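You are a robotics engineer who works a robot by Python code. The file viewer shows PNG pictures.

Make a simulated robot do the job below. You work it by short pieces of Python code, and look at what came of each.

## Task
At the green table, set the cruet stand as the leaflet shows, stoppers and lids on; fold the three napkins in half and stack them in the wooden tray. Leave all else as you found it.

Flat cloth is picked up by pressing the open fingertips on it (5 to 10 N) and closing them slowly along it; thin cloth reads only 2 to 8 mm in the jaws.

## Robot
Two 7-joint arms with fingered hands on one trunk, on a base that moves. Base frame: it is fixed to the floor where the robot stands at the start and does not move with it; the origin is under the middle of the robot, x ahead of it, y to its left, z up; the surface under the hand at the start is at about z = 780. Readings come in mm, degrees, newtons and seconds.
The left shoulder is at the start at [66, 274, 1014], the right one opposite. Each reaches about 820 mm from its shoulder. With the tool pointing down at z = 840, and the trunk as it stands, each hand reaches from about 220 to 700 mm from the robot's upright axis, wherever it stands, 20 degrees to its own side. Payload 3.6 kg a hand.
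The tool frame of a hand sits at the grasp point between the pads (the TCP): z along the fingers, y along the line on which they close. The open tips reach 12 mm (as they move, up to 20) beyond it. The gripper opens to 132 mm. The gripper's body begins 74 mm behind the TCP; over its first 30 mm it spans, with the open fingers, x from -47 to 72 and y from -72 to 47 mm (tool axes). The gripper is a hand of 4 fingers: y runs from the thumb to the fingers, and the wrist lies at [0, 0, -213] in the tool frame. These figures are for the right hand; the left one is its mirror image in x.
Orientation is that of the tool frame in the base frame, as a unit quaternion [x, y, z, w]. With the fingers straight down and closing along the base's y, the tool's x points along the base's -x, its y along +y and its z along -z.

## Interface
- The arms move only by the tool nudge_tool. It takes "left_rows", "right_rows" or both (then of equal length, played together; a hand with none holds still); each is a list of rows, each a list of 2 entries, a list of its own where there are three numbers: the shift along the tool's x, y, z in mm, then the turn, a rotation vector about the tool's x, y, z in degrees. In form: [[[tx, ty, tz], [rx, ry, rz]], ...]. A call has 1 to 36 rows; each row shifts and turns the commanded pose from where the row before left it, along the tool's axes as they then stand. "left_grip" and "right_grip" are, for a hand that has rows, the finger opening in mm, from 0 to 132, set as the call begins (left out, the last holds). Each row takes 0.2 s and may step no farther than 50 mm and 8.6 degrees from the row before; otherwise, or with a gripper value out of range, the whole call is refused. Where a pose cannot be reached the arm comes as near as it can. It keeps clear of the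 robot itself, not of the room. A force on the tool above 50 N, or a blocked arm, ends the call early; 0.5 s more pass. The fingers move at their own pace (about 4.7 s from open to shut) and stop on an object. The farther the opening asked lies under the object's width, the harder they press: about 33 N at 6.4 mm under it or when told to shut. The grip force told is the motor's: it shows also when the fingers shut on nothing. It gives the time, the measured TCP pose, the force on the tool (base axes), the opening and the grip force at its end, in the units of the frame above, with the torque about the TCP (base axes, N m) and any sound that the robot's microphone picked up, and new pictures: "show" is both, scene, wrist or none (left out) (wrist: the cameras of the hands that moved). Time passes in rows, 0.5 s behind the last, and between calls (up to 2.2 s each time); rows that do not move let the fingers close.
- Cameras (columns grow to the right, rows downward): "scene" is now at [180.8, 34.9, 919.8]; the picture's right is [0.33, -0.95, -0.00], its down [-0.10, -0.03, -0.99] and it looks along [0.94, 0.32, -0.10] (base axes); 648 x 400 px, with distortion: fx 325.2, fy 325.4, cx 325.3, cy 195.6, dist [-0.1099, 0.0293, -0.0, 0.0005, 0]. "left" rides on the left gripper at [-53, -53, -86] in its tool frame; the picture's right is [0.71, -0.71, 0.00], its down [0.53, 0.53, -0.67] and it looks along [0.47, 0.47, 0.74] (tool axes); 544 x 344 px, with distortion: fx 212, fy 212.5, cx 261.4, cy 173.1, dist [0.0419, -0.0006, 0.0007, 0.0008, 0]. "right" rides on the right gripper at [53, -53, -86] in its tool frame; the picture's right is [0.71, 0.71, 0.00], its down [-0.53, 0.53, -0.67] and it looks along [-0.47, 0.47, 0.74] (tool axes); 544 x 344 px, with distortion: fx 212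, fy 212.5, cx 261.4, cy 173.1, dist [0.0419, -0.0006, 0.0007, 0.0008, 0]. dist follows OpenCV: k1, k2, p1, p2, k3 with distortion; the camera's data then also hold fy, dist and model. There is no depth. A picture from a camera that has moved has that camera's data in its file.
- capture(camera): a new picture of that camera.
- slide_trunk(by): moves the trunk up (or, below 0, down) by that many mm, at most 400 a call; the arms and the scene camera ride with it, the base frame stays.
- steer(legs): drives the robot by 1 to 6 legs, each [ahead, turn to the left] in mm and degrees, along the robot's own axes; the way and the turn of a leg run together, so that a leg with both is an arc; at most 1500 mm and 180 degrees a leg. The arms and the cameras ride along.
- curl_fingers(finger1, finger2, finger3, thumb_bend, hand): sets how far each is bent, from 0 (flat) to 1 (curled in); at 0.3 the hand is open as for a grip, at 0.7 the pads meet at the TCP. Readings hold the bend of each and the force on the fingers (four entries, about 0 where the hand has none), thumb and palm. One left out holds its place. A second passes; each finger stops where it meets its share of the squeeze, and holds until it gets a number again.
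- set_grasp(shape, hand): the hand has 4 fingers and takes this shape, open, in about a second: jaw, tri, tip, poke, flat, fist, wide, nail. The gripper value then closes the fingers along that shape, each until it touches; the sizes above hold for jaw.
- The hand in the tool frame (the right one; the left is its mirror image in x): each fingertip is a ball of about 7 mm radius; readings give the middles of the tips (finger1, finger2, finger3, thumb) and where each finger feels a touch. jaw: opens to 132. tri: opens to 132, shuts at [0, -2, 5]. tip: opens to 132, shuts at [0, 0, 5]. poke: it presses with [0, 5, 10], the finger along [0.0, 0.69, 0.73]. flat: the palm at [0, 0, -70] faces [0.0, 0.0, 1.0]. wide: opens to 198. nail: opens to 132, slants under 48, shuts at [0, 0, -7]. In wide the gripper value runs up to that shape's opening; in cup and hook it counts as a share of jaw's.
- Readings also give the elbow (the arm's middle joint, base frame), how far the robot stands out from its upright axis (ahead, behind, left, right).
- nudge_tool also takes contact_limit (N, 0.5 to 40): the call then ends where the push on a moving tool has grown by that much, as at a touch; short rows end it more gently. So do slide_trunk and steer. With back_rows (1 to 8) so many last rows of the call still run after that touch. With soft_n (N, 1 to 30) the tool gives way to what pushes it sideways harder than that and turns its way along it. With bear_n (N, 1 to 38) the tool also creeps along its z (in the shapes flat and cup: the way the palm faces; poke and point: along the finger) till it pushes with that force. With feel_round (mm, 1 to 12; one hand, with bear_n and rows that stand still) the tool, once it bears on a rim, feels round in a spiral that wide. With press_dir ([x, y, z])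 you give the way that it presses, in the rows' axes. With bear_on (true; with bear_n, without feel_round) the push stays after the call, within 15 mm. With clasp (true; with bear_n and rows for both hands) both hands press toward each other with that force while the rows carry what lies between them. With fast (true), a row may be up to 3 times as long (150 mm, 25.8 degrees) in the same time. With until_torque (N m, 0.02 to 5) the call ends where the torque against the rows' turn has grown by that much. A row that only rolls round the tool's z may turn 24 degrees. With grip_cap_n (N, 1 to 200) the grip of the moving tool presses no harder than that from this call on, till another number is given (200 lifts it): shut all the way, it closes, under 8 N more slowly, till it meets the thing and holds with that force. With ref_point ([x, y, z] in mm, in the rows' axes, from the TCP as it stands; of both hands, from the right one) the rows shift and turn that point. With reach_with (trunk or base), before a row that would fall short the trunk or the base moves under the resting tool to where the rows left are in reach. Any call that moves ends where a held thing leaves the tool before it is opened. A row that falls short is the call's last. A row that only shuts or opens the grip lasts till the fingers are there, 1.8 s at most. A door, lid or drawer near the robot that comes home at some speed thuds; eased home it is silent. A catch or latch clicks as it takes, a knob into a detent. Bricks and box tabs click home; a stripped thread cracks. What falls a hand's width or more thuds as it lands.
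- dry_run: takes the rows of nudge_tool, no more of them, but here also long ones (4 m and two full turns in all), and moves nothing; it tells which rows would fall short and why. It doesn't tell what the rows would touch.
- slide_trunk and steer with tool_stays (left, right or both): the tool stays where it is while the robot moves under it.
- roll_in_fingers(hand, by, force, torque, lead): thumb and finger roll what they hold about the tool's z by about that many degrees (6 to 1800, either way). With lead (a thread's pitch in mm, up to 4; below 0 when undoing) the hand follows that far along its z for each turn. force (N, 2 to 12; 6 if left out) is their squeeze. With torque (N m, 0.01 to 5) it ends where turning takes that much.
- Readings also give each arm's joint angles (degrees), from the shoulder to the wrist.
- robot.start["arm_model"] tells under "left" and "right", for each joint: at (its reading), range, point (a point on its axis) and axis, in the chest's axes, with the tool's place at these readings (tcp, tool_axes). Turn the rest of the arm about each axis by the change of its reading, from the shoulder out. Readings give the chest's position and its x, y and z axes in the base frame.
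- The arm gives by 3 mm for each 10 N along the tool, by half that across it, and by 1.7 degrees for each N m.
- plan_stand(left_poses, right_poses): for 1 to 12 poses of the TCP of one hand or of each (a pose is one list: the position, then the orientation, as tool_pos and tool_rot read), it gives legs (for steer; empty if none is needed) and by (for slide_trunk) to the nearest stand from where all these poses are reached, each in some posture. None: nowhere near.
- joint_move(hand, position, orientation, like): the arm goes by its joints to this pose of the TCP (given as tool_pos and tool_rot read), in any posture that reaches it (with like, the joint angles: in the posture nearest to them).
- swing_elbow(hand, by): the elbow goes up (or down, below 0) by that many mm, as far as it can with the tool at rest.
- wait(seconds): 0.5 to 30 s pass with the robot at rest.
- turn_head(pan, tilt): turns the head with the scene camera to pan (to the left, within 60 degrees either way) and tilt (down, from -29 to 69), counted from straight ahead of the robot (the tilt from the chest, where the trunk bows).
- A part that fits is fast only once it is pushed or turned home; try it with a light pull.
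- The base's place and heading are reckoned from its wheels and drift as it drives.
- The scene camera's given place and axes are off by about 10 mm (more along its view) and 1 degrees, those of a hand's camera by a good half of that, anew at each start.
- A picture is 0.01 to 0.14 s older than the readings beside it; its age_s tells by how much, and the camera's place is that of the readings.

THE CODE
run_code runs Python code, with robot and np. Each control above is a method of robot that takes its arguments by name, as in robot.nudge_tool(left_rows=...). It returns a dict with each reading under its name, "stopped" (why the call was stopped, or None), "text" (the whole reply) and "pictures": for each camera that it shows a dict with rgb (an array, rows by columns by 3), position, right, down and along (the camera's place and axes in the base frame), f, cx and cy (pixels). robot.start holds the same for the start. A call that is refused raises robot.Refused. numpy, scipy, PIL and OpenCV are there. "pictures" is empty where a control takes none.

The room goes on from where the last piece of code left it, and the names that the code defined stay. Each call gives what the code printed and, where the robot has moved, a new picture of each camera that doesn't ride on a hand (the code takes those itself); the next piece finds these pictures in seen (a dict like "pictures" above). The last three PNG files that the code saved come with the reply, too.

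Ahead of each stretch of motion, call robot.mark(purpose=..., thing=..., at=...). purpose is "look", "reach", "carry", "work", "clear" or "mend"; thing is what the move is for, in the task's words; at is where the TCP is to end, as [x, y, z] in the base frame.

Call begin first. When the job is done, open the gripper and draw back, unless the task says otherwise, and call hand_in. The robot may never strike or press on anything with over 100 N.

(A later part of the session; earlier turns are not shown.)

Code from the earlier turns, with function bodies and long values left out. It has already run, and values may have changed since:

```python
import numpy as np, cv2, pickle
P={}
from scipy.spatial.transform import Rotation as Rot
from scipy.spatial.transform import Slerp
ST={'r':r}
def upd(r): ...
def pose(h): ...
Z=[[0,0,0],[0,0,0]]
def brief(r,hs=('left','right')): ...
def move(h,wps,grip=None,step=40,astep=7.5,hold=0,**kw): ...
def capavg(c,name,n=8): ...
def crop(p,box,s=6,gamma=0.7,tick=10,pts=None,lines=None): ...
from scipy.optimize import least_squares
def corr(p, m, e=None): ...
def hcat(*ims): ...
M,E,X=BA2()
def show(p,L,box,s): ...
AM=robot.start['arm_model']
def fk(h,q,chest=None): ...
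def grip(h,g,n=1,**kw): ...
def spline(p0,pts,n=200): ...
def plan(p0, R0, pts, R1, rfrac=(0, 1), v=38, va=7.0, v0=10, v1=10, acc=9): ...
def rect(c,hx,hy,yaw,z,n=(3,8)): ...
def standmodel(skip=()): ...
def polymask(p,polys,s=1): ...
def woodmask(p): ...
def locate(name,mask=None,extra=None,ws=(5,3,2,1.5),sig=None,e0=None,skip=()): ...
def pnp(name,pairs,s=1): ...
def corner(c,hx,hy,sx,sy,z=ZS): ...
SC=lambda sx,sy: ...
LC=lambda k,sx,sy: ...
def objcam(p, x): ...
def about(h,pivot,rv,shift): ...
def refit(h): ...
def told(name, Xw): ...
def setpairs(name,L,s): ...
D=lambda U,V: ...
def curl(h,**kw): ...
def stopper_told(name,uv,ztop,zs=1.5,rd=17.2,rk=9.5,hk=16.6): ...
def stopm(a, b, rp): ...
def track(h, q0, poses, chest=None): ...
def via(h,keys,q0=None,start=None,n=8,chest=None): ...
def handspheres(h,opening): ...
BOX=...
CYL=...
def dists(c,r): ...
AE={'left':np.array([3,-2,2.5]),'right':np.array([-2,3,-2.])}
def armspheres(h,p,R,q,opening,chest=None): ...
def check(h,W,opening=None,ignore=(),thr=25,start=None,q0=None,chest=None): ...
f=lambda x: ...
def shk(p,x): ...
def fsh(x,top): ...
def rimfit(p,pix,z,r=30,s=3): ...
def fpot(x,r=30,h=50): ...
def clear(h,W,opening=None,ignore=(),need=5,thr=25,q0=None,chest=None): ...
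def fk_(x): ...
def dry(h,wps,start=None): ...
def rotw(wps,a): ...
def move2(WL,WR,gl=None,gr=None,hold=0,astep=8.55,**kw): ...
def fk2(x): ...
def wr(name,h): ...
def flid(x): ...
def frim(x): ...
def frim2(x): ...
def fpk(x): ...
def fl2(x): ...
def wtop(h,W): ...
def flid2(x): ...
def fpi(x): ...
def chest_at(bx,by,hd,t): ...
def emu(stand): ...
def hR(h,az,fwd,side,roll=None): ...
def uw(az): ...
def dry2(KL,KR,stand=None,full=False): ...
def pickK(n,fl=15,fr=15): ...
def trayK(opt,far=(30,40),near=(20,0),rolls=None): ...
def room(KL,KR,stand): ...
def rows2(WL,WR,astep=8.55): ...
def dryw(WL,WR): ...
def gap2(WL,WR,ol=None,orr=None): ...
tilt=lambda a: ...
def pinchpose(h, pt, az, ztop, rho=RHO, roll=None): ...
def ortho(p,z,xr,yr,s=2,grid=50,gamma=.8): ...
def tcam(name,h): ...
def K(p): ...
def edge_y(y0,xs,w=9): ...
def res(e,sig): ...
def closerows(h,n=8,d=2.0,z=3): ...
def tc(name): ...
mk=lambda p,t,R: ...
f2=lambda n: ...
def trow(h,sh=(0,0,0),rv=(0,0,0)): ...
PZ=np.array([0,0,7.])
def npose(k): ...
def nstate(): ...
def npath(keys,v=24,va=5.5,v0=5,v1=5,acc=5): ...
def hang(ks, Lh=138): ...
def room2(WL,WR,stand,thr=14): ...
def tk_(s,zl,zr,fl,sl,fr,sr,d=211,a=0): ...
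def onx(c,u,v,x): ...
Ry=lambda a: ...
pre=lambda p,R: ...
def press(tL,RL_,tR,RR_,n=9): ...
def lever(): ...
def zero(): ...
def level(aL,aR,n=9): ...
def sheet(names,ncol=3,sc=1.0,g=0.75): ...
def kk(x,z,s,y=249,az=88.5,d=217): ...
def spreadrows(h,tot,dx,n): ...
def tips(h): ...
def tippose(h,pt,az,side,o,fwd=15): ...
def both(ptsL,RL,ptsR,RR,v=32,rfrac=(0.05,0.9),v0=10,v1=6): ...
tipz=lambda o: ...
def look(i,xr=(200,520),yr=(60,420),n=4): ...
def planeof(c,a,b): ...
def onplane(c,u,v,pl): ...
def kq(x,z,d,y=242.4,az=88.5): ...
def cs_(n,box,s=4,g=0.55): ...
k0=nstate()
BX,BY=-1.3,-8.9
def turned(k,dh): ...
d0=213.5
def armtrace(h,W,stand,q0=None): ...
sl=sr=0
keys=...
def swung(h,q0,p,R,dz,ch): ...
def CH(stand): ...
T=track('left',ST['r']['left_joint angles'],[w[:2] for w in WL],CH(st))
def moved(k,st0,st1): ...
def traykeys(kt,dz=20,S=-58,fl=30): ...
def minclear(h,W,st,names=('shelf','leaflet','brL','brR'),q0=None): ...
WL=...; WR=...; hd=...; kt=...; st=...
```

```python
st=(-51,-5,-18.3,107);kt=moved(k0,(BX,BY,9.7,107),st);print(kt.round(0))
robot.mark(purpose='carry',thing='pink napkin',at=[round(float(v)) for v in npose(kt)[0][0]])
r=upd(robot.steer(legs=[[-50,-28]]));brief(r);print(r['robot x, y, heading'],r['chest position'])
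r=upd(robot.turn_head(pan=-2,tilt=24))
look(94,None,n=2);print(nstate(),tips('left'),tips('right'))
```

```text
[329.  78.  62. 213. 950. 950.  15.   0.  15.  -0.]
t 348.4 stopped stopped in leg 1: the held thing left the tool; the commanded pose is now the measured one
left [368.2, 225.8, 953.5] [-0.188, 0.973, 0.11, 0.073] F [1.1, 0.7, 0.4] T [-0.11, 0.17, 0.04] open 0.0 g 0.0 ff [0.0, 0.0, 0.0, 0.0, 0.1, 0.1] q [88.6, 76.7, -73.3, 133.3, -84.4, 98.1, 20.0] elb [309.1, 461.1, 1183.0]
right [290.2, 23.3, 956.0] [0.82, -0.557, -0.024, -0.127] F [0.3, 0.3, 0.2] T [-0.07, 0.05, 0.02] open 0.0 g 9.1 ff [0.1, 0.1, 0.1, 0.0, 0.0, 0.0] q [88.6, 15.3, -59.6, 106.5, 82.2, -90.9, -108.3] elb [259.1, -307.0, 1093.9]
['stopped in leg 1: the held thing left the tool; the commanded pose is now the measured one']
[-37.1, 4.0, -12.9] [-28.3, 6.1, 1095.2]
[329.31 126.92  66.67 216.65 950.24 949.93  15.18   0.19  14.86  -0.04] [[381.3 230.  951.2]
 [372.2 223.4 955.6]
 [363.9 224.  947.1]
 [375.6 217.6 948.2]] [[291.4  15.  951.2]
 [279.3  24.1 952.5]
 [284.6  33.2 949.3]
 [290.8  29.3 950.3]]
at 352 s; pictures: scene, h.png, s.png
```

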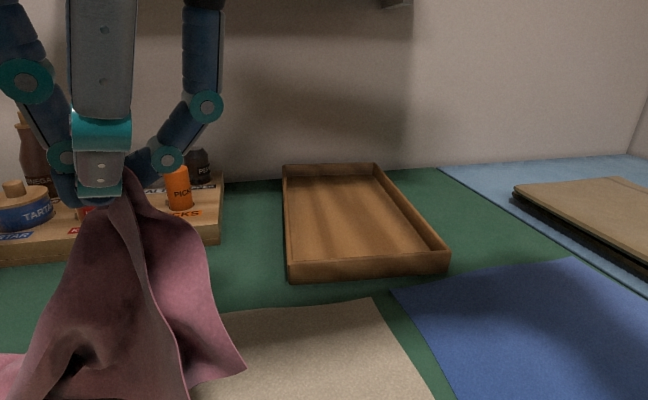

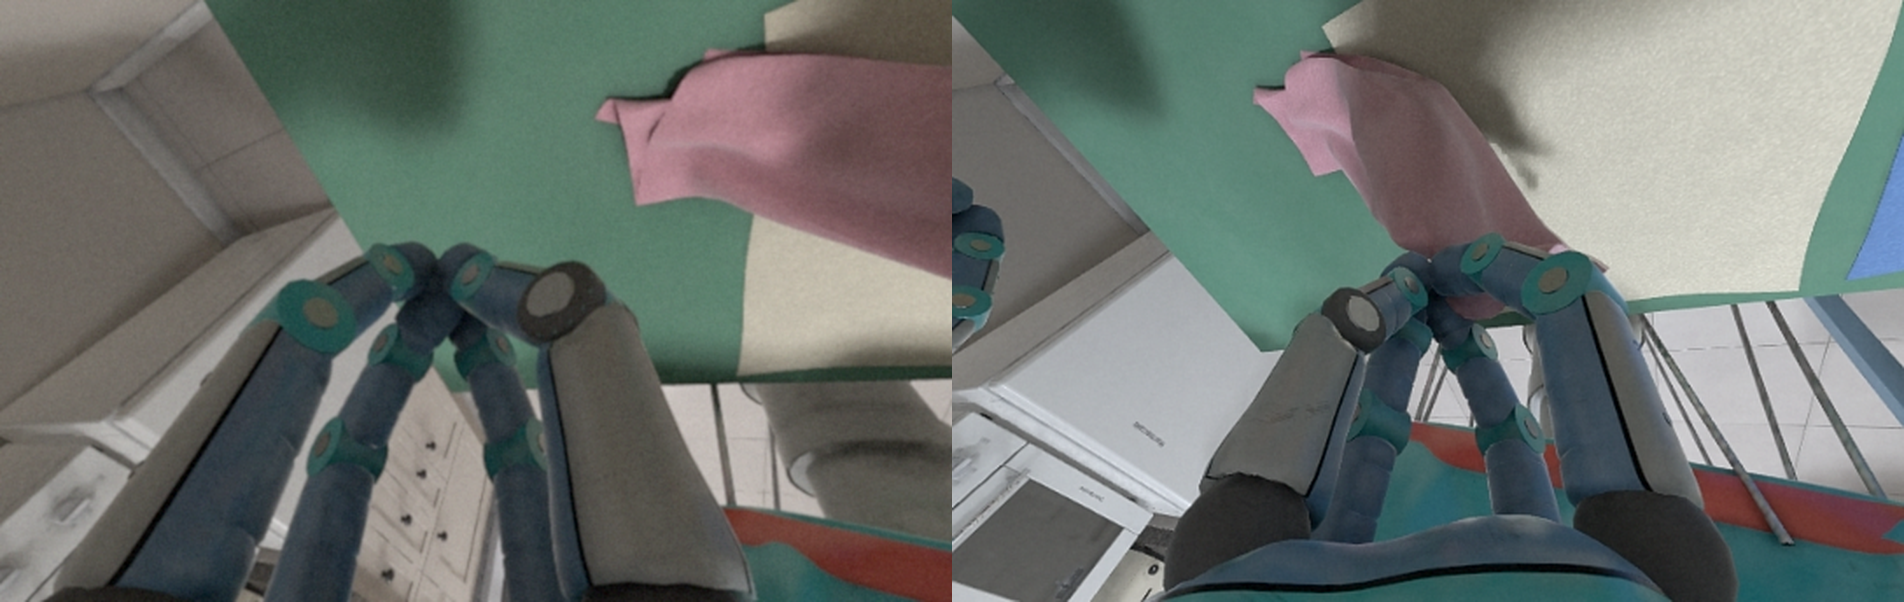

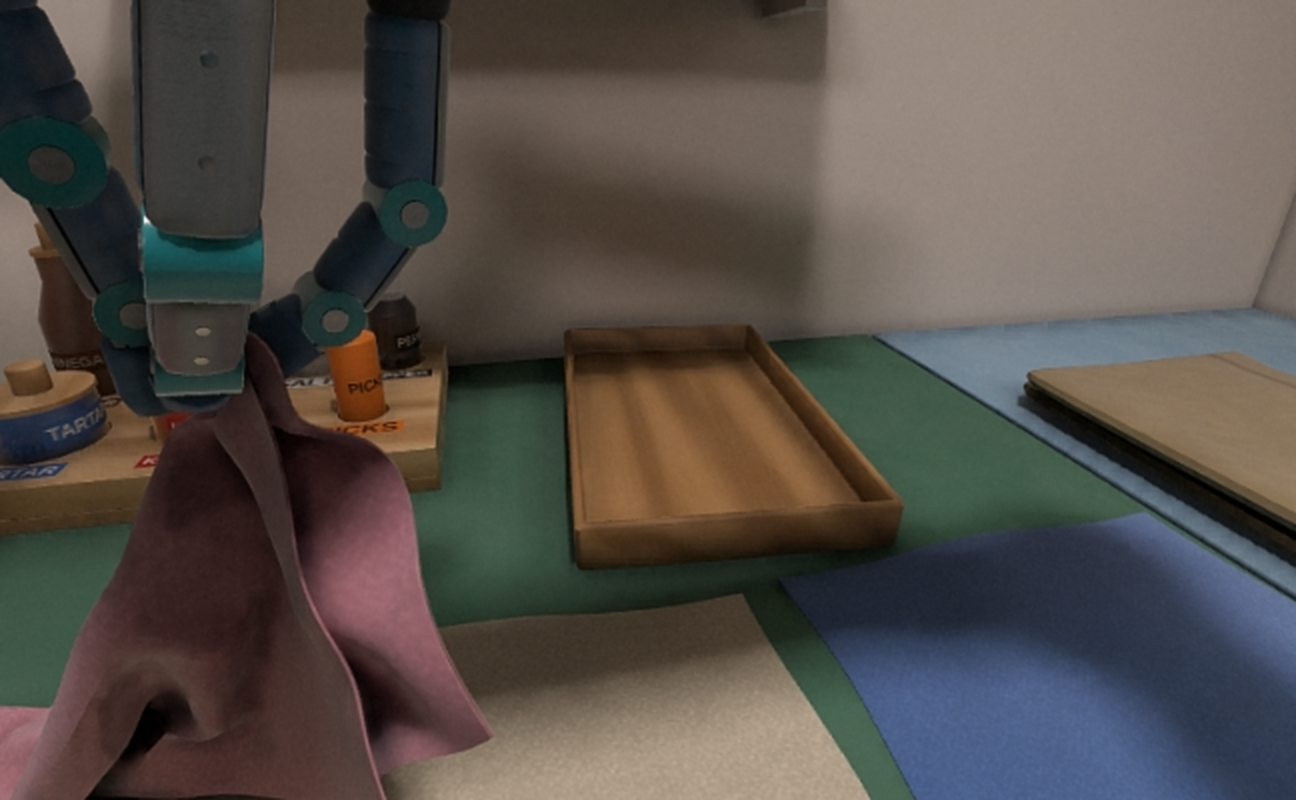

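```python
capavg('scene','s95',4);capavg('left','l95',6);capavg('right','r95',6)
crop(P['l95'],(320,0,544,170),7,gamma=0.6).save('a.png');crop(P['r95'],(150,0,400,200),6,gamma=0.6).save('b.png')
cl,cr=tc('l95'),tc('r95');cs=corr(P['s95'],M['scene'],E['s53'])
hcat(ortho(cl,781,(200,430),(0,230),s=4),ortho(cr,781,(200,430),(0,230),s=4)).save('o.png')
print(cl['position'],cr['position'],cs['position'])
```

```text
[ 425.54  171.57 1030.81] [ 349.41  -21.8  1043.  ] [148.35 -33.63 997.43]
at 359 s; pictures: a.png, b.png, o.png
```

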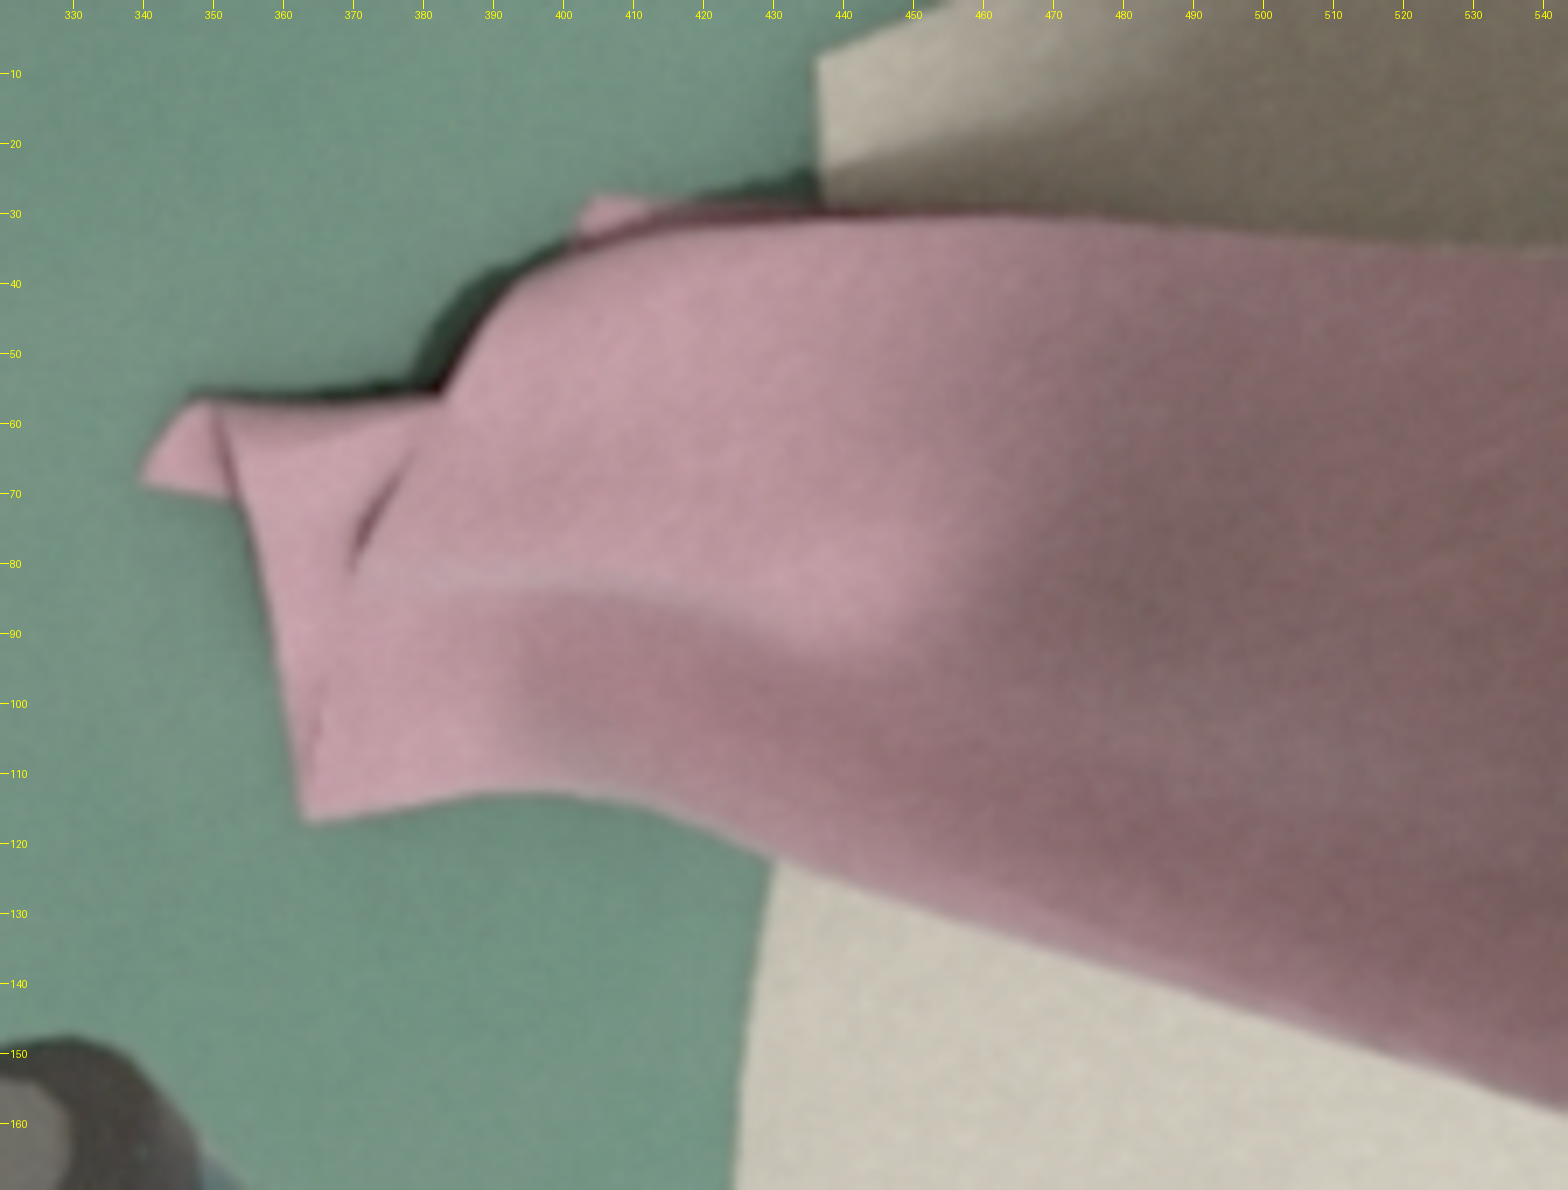

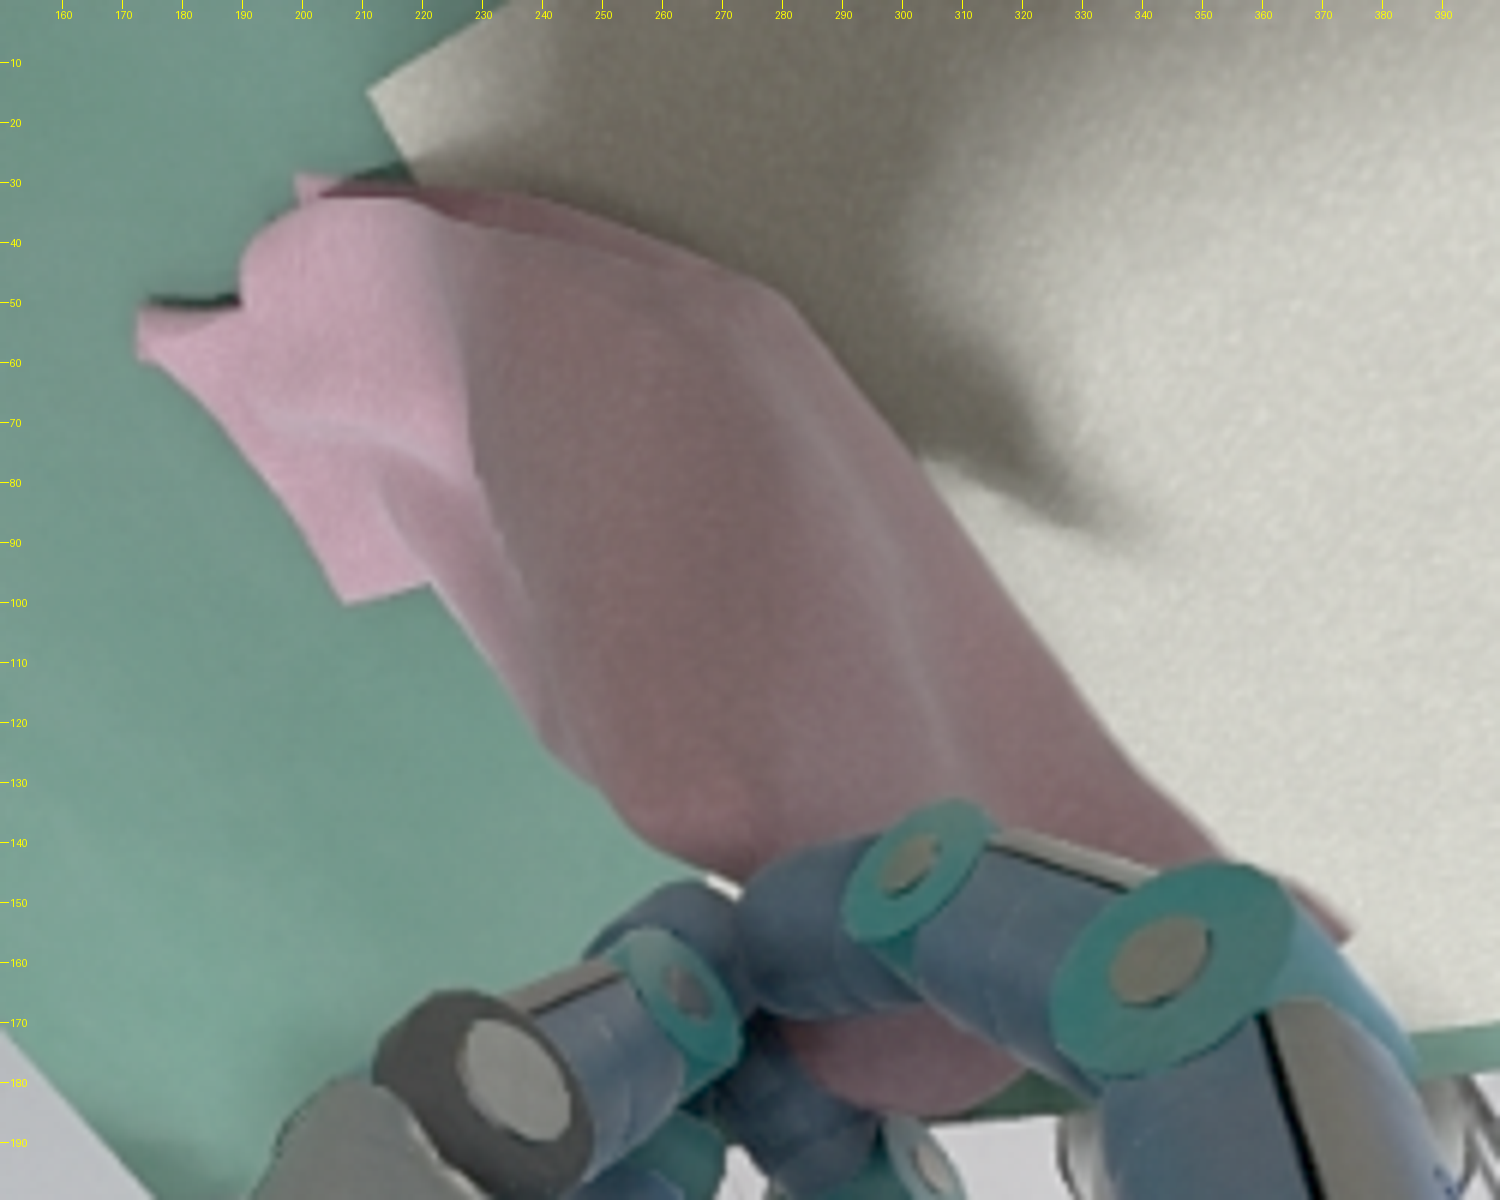

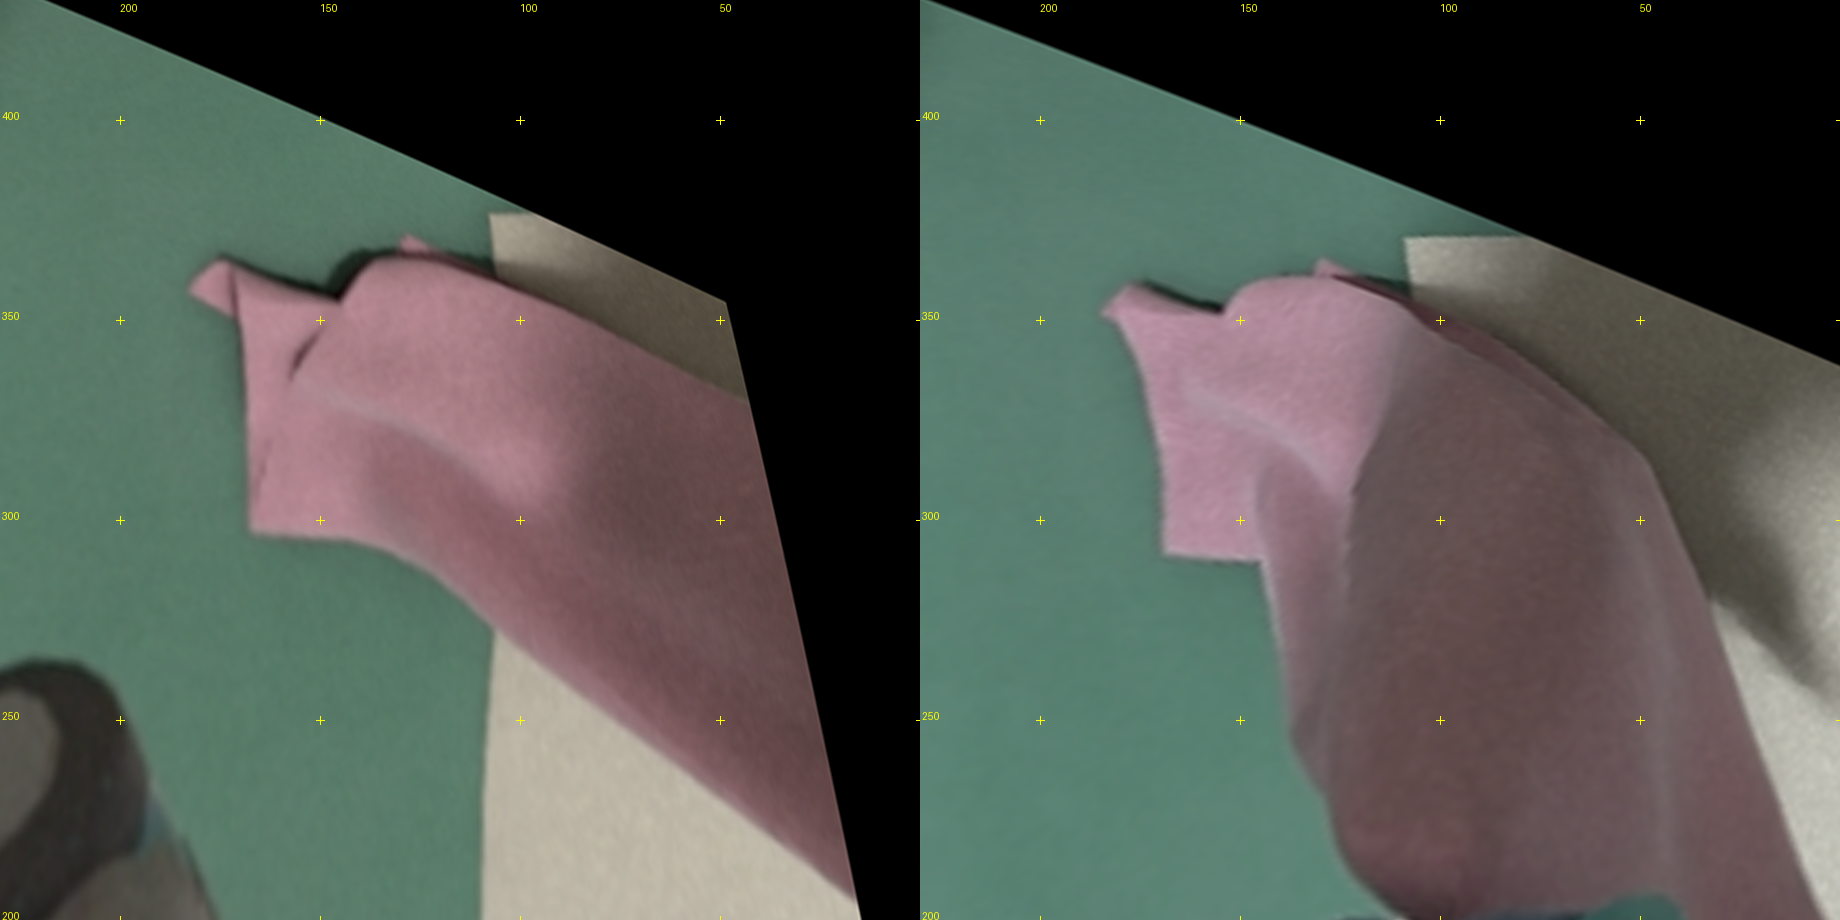

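```python
OPL=71;AZ=88
tL,RL_=pinchpose('left',(317,153),88,781,OPL/2+7,45)
RL_=Rot.from_rotvec(np.radians(-0.8)*uw(88)[0])*RL_
pl=pose('left')[0]
W=plan(*pose('left'),[(pl+tL)/2+[4,6,12],tL+[0,2,40],tL+[0,0,14]],RL_,(0,.8),22,v0=8,v1=4)
clear('left',W,OPL,ignore=('table',));assert gap2(W,[pose('right')],OPL,8)>20
robot.mark(purpose='mend',thing='pink napkin',at=[round(float(v)) for v in tL])
r=move('left',W,grip=OPL,astep=8.55,grip_cap_n=200)
look(96,None);print(tips('left'))
ortho(tc('l96'),783,(250,400),(80,230),s=6).save('o.png')
```

```text
9 rows; ikerr 0.0 q [  75.   59.  -85.  133. -103.   92.   58.] {}
gap between arms (35, 'wrist', 'finger', 8)
t 361.9 stopped None
left [314.8, 181.5, 811.2] [-0.363, 0.922, 0.118, 0.059] F [0.9, 0.6, 0.7] T [-0.11, 0.14, 0.04] open 71.4 g 0.1 ff [0.0, 0.0, 0.0, 0.1, 0.0, 0.1] q [74.9, 58.4, -85.0, 133.6, -102.5, 91.9, 58.0] elb [355.1, 403.1, 1091.0]
["left joints allow a turn about the tool's z of: [230.0, -120.0]"]
[[348.3 209.  818.1]
 [288.2 212.  817.1]
 [287.3 154.7 801. ]
 [347.3 151.7 802. ]]
at 366 s; pictures: scene, h.png, s.png, o.png
```

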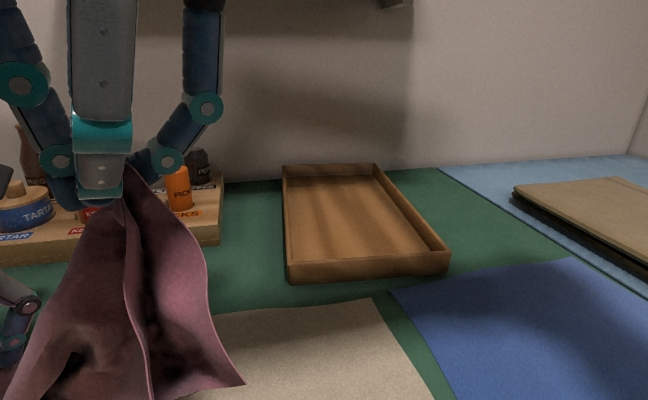

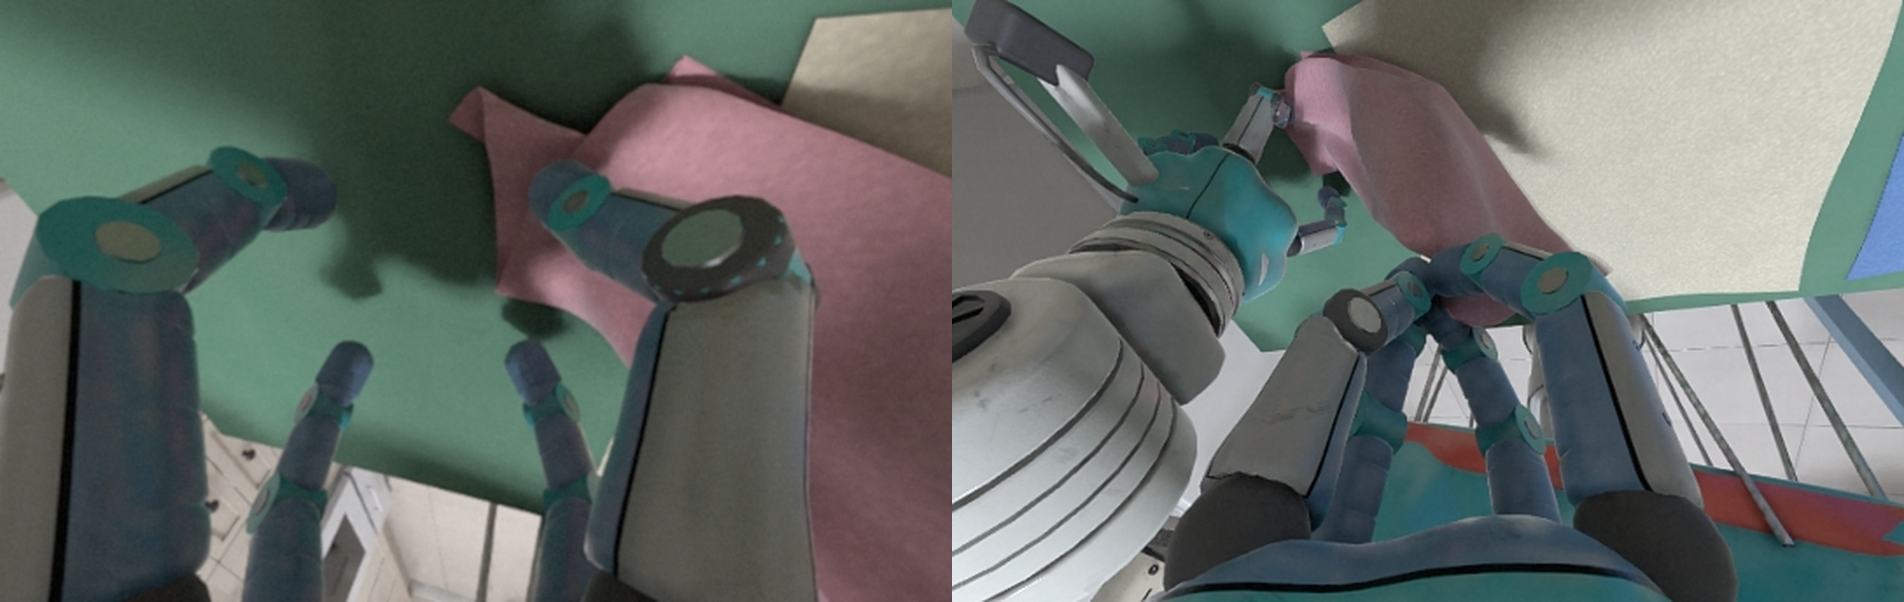

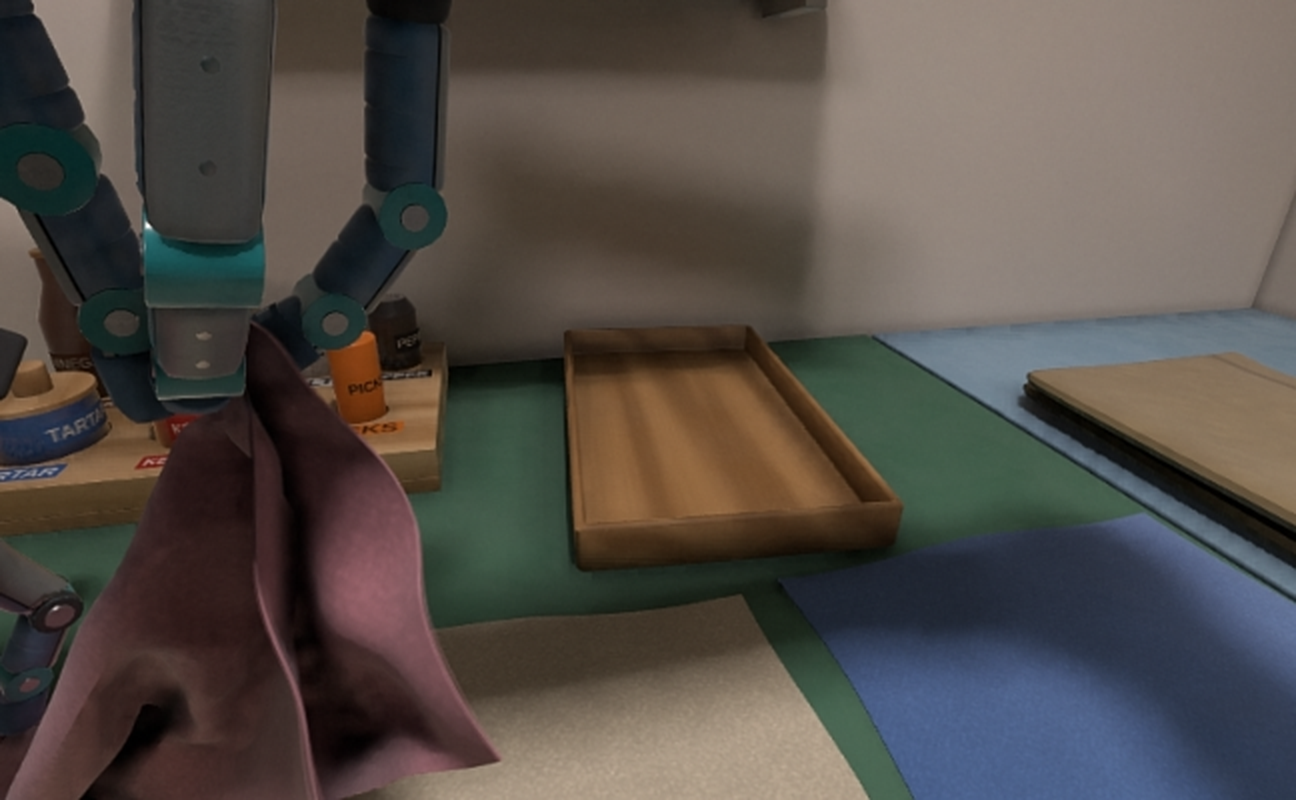

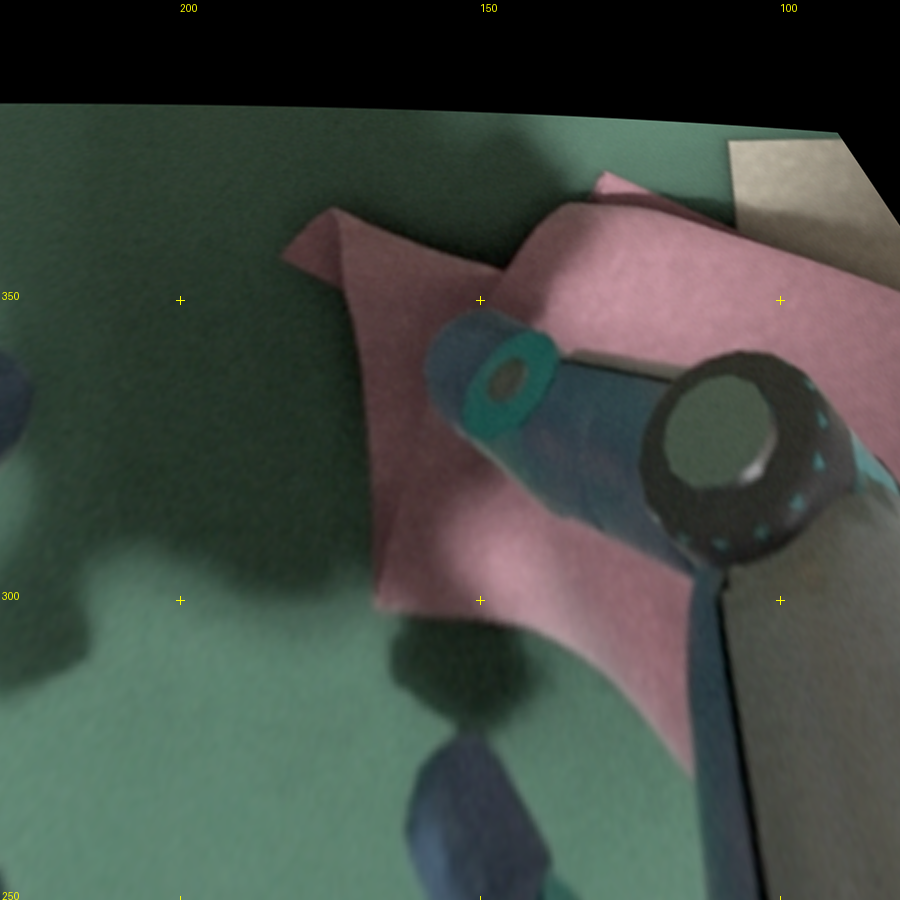

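```python
F0=zero()
r=move('left',[(tL+[0,0,8],RL_),(tL+[0,0,3],RL_)])
r=upd(robot.nudge_tool(left_rows=[Z]*5,bear_n=6));brief(r,['left']);lv=lever()
if abs(lv[0])>14:
    r=upd(robot.nudge_tool(left_rows=[trow('left',rv=uw(AZ)[0]*np.clip(-lv[0]/25,-1.4,1.4))]+[Z]*3,bear_n=6));brief(r,['left']);lever()
print(tips('left'))
robot.mark(purpose='mend',thing='pink napkin',at=[315,157,792])
r=upd(robot.nudge_tool(left_rows=closerows('left',14,1.75,5),left_grip=0,bear_n=6));brief(r)
look(97,None,n=2);print(tips('left'),tips('right'),nstate())
```

```text
t 369.1 stopped None
left [314.8, 181.6, 802.2] [-0.363, 0.922, 0.117, 0.059] F [1.1, 0.5, 0.9] T [-0.12, 0.16, 0.04] open 71.4 g 0.1 ff [0.1, 0.1, 0.0, 0.0, 0.0, 0.0] q [73.9, 57.9, -85.8, 133.0, -104.1, 91.4, 57.8] elb [354.2, 401.9, 1085.1]
["left joints allow a turn about the tool's z of: [230.0, -120.0]"]
t 370.5 stopped None
left [314.6, 182.0, 798.8] [-0.363, 0.923, 0.116, 0.059] F [0.9, 0.7, 5.9] T [-0.24, 0.09, 0.02] open 71.1 g 0.1 ff [0.0, 0.0, 2.0, 0.0, 0.0, 0.1] q [73.4, 58.0, -86.0, 133.0, -104.9, 91.1, 57.7] elb [354.2, 402.9, 1083.0]
["left joints allow a turn about the tool's z of: [230.0, -120.0]"]
load off the middle toward the far tip, mm (left,right): [ 10.5 -11.4]
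[[348.2 209.5 805.7]
 [288.  212.5 804.5]
 [287.1 155.2 788.6]
 [346.4 152.  791.1]]
t 374.7 stopped None
left [313.1, 159.4, 793.1] [-0.363, 0.922, 0.116, 0.06] F [0.9, 1.2, 6.5] T [-0.03, 0.06, 0.03] open 0.0 g 33.7 ff [0.0, 0.0, 0.0, 0.0, 0.0, 0.0] q [73.6, 53.0, -85.8, 130.2, -104.9, 92.1, 59.9] elb [363.0, 380.0, 1072.1]
right [290.0, 23.2, 956.1] [0.82, -0.557, -0.024, -0.127] F [0.2, 0.5, -0.6] T [-0.05, 0.02, 0.02] open 0.0 g 8.9 ff [0.0, 0.1, 0.0, 0.0, 0.1, 0.1] q [88.5, 15.3, -59.7, 106.5, 82.1, -90.8, -108.3] elb [259.1, -307.0, 1093.9]
["left joints allow a turn about the tool's z of: [230.0, -120.0]"]
[[320.  164.5 788.3]
 [313.9 163.4 789.9]
 [308.  151.5 790.7]
 [318.  157.3 789.7]] [[289.6  15.9 952. ]
 [279.1  24.  952.6]
 [284.   33.5 948.4]
 [288.1  28.1 949.9]] [301.4   93.78  77.12 210.32 789.84 950.03  14.9    1.88  14.6   -2.8 ]
at 375 s; pictures: scene, h.png, s.png
```

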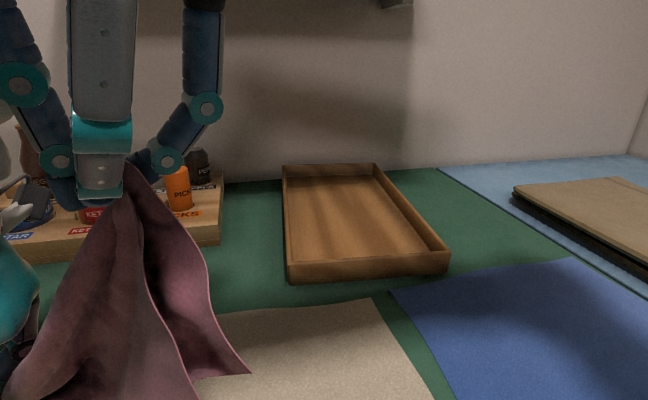

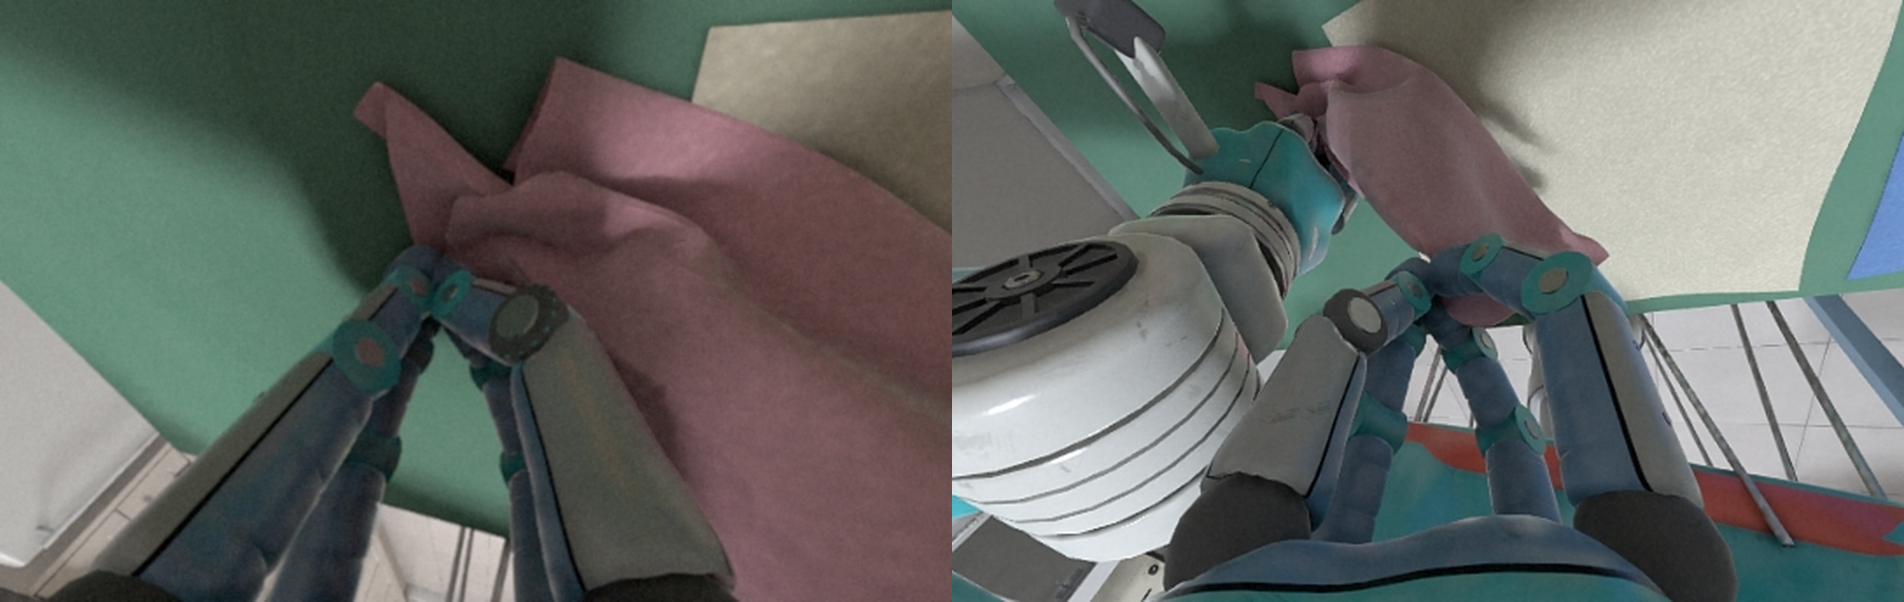

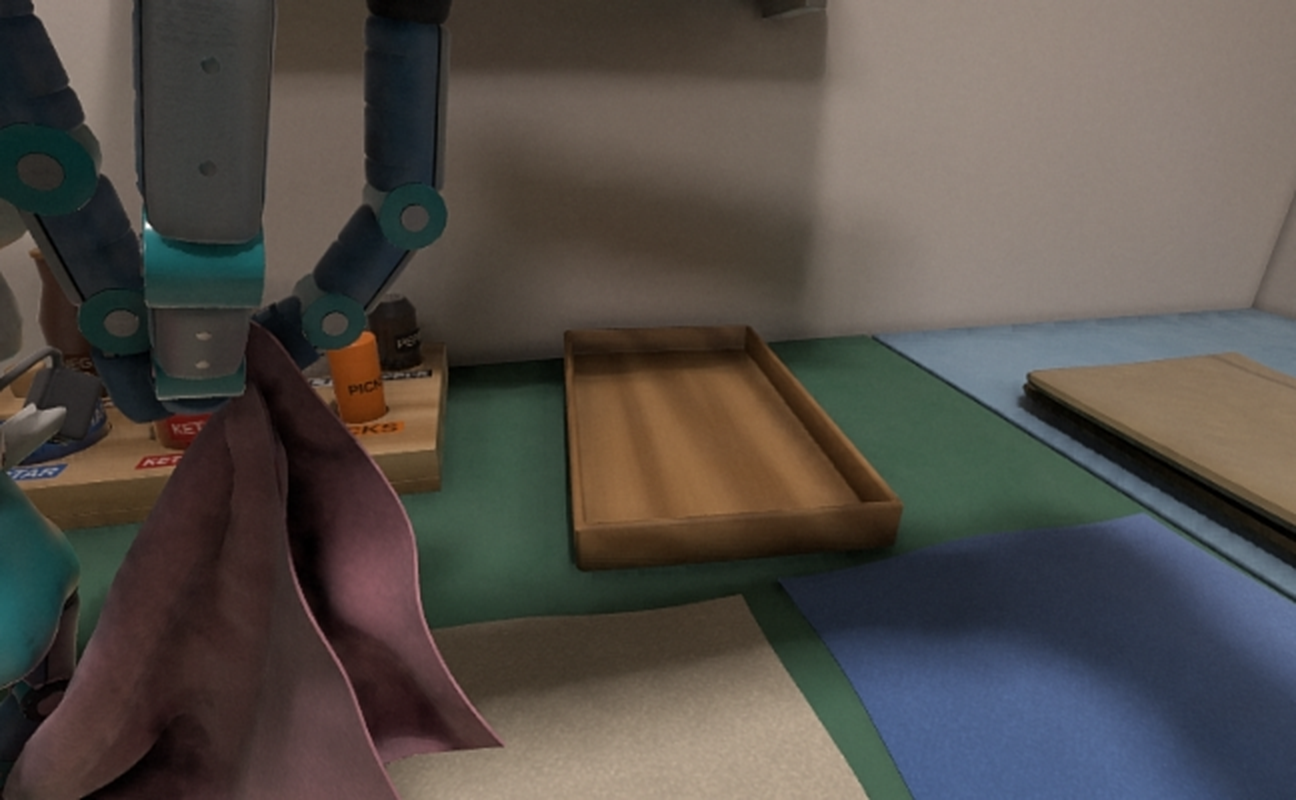

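```python
pr_=pose('right')[0]+AE['right']+pose('right')[1].apply(PZ)
k=nstate();e0=np.arcsin((k[4]-k[5])/k[3]);W=[]
p0,R0=pose('left');R1=hR('left',67,15,0,45);sl=Slerp([0,1],Rot.concatenate([R0,R1]))
ts=np.cumsum([2,4,7,10,13,15,15,15,15,15,15,15,13,10,7,4]);ts=ts/ts[-1]
for t in ts:
    e=e0*(1-t);az=np.radians(k[2]+(67-k[2])*t);d=k[3]-3*np.sin(np.pi*min(1,t*1.2))+1*t
    R=sl(t);W.append((pr_+d*np.array([np.cos(e)*np.cos(az),np.cos(e)*np.sin(az),np.sin(e)])-AE['left']-R.apply(PZ),R,50))
clear('left',W,8,ignore=('table',));assert gap2(W,[pose('right')],8,8)>15
robot.mark(purpose='carry',thing='pink napkin',at=[round(float(v)) for v in W[-1][0]])
r=move('left',W,astep=8.55,hold=2)
look(98,None,n=1);print(tips('left'),tips('right'),nstate())
```

```text
16 rows; ikerr 0.0 q [ 89.  76. -74. 134. -85.  98.  21.] {}
gap between arms (13, 'wrist', 'finger', 0)
Traceback (most recent call last):
  File "code203", line 8, in <module>
    clear('left',W,8,ignore=('table',));assert gap2(W,[pose('right')],8,8)>15
                                               ^^^^^^^^^^^^^^^^^^^^^^^^^^^^^^
AssertionError
at 375 s; pictures: none, as the robot has not moved
```

```python
assert gap2(W[1:],[pose('right')],8,8)>=13;gap2(W[5:],[pose('right')],8,8)
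robot.mark(purpose='carry',thing='pink napkin',at=[round(float(v)) for v in W[-1][0]])
r=move('left',W,astep=8.55,hold=2)
look(98,None,n=1);print(tips('left'),tips('right'),nstate())
```

```text
gap between arms (16, 'wrist', 'finger', 0)
gap between arms (54, 'wrist', 'finger', 0)
t 378.4 stopped None
left [365.5, 221.7, 950.2] [-0.192, 0.973, 0.106, 0.069] F [1.0, 0.5, 0.0] T [-0.08, 0.16, 0.02] open 0.0 g 14.8 ff [0.0, 0.1, 0.0, 0.0, 0.0, 0.0] q [87.4, 75.9, -72.4, 133.5, -84.5, 98.1, 21.3] elb [311.2, 458.9, 1179.0]
["left joints allow a turn about the tool's z of: [190.0, -150.0]"]
[[374.1 225.1 945.3]
 [367.8 226.1 946.1]
 [358.3 218.6 946.8]
 [371.  218.6 947.9]] [[289.8  16.  951.9]
 [279.3  24.1 952.5]
 [284.2  33.6 948.3]
 [288.3  28.2 949.8]] [327.94 124.89  66.92 211.86 946.92 949.93  14.53   0.31  14.86  -0.11]
at 379 s; pictures: scene, h.png, s.png
```

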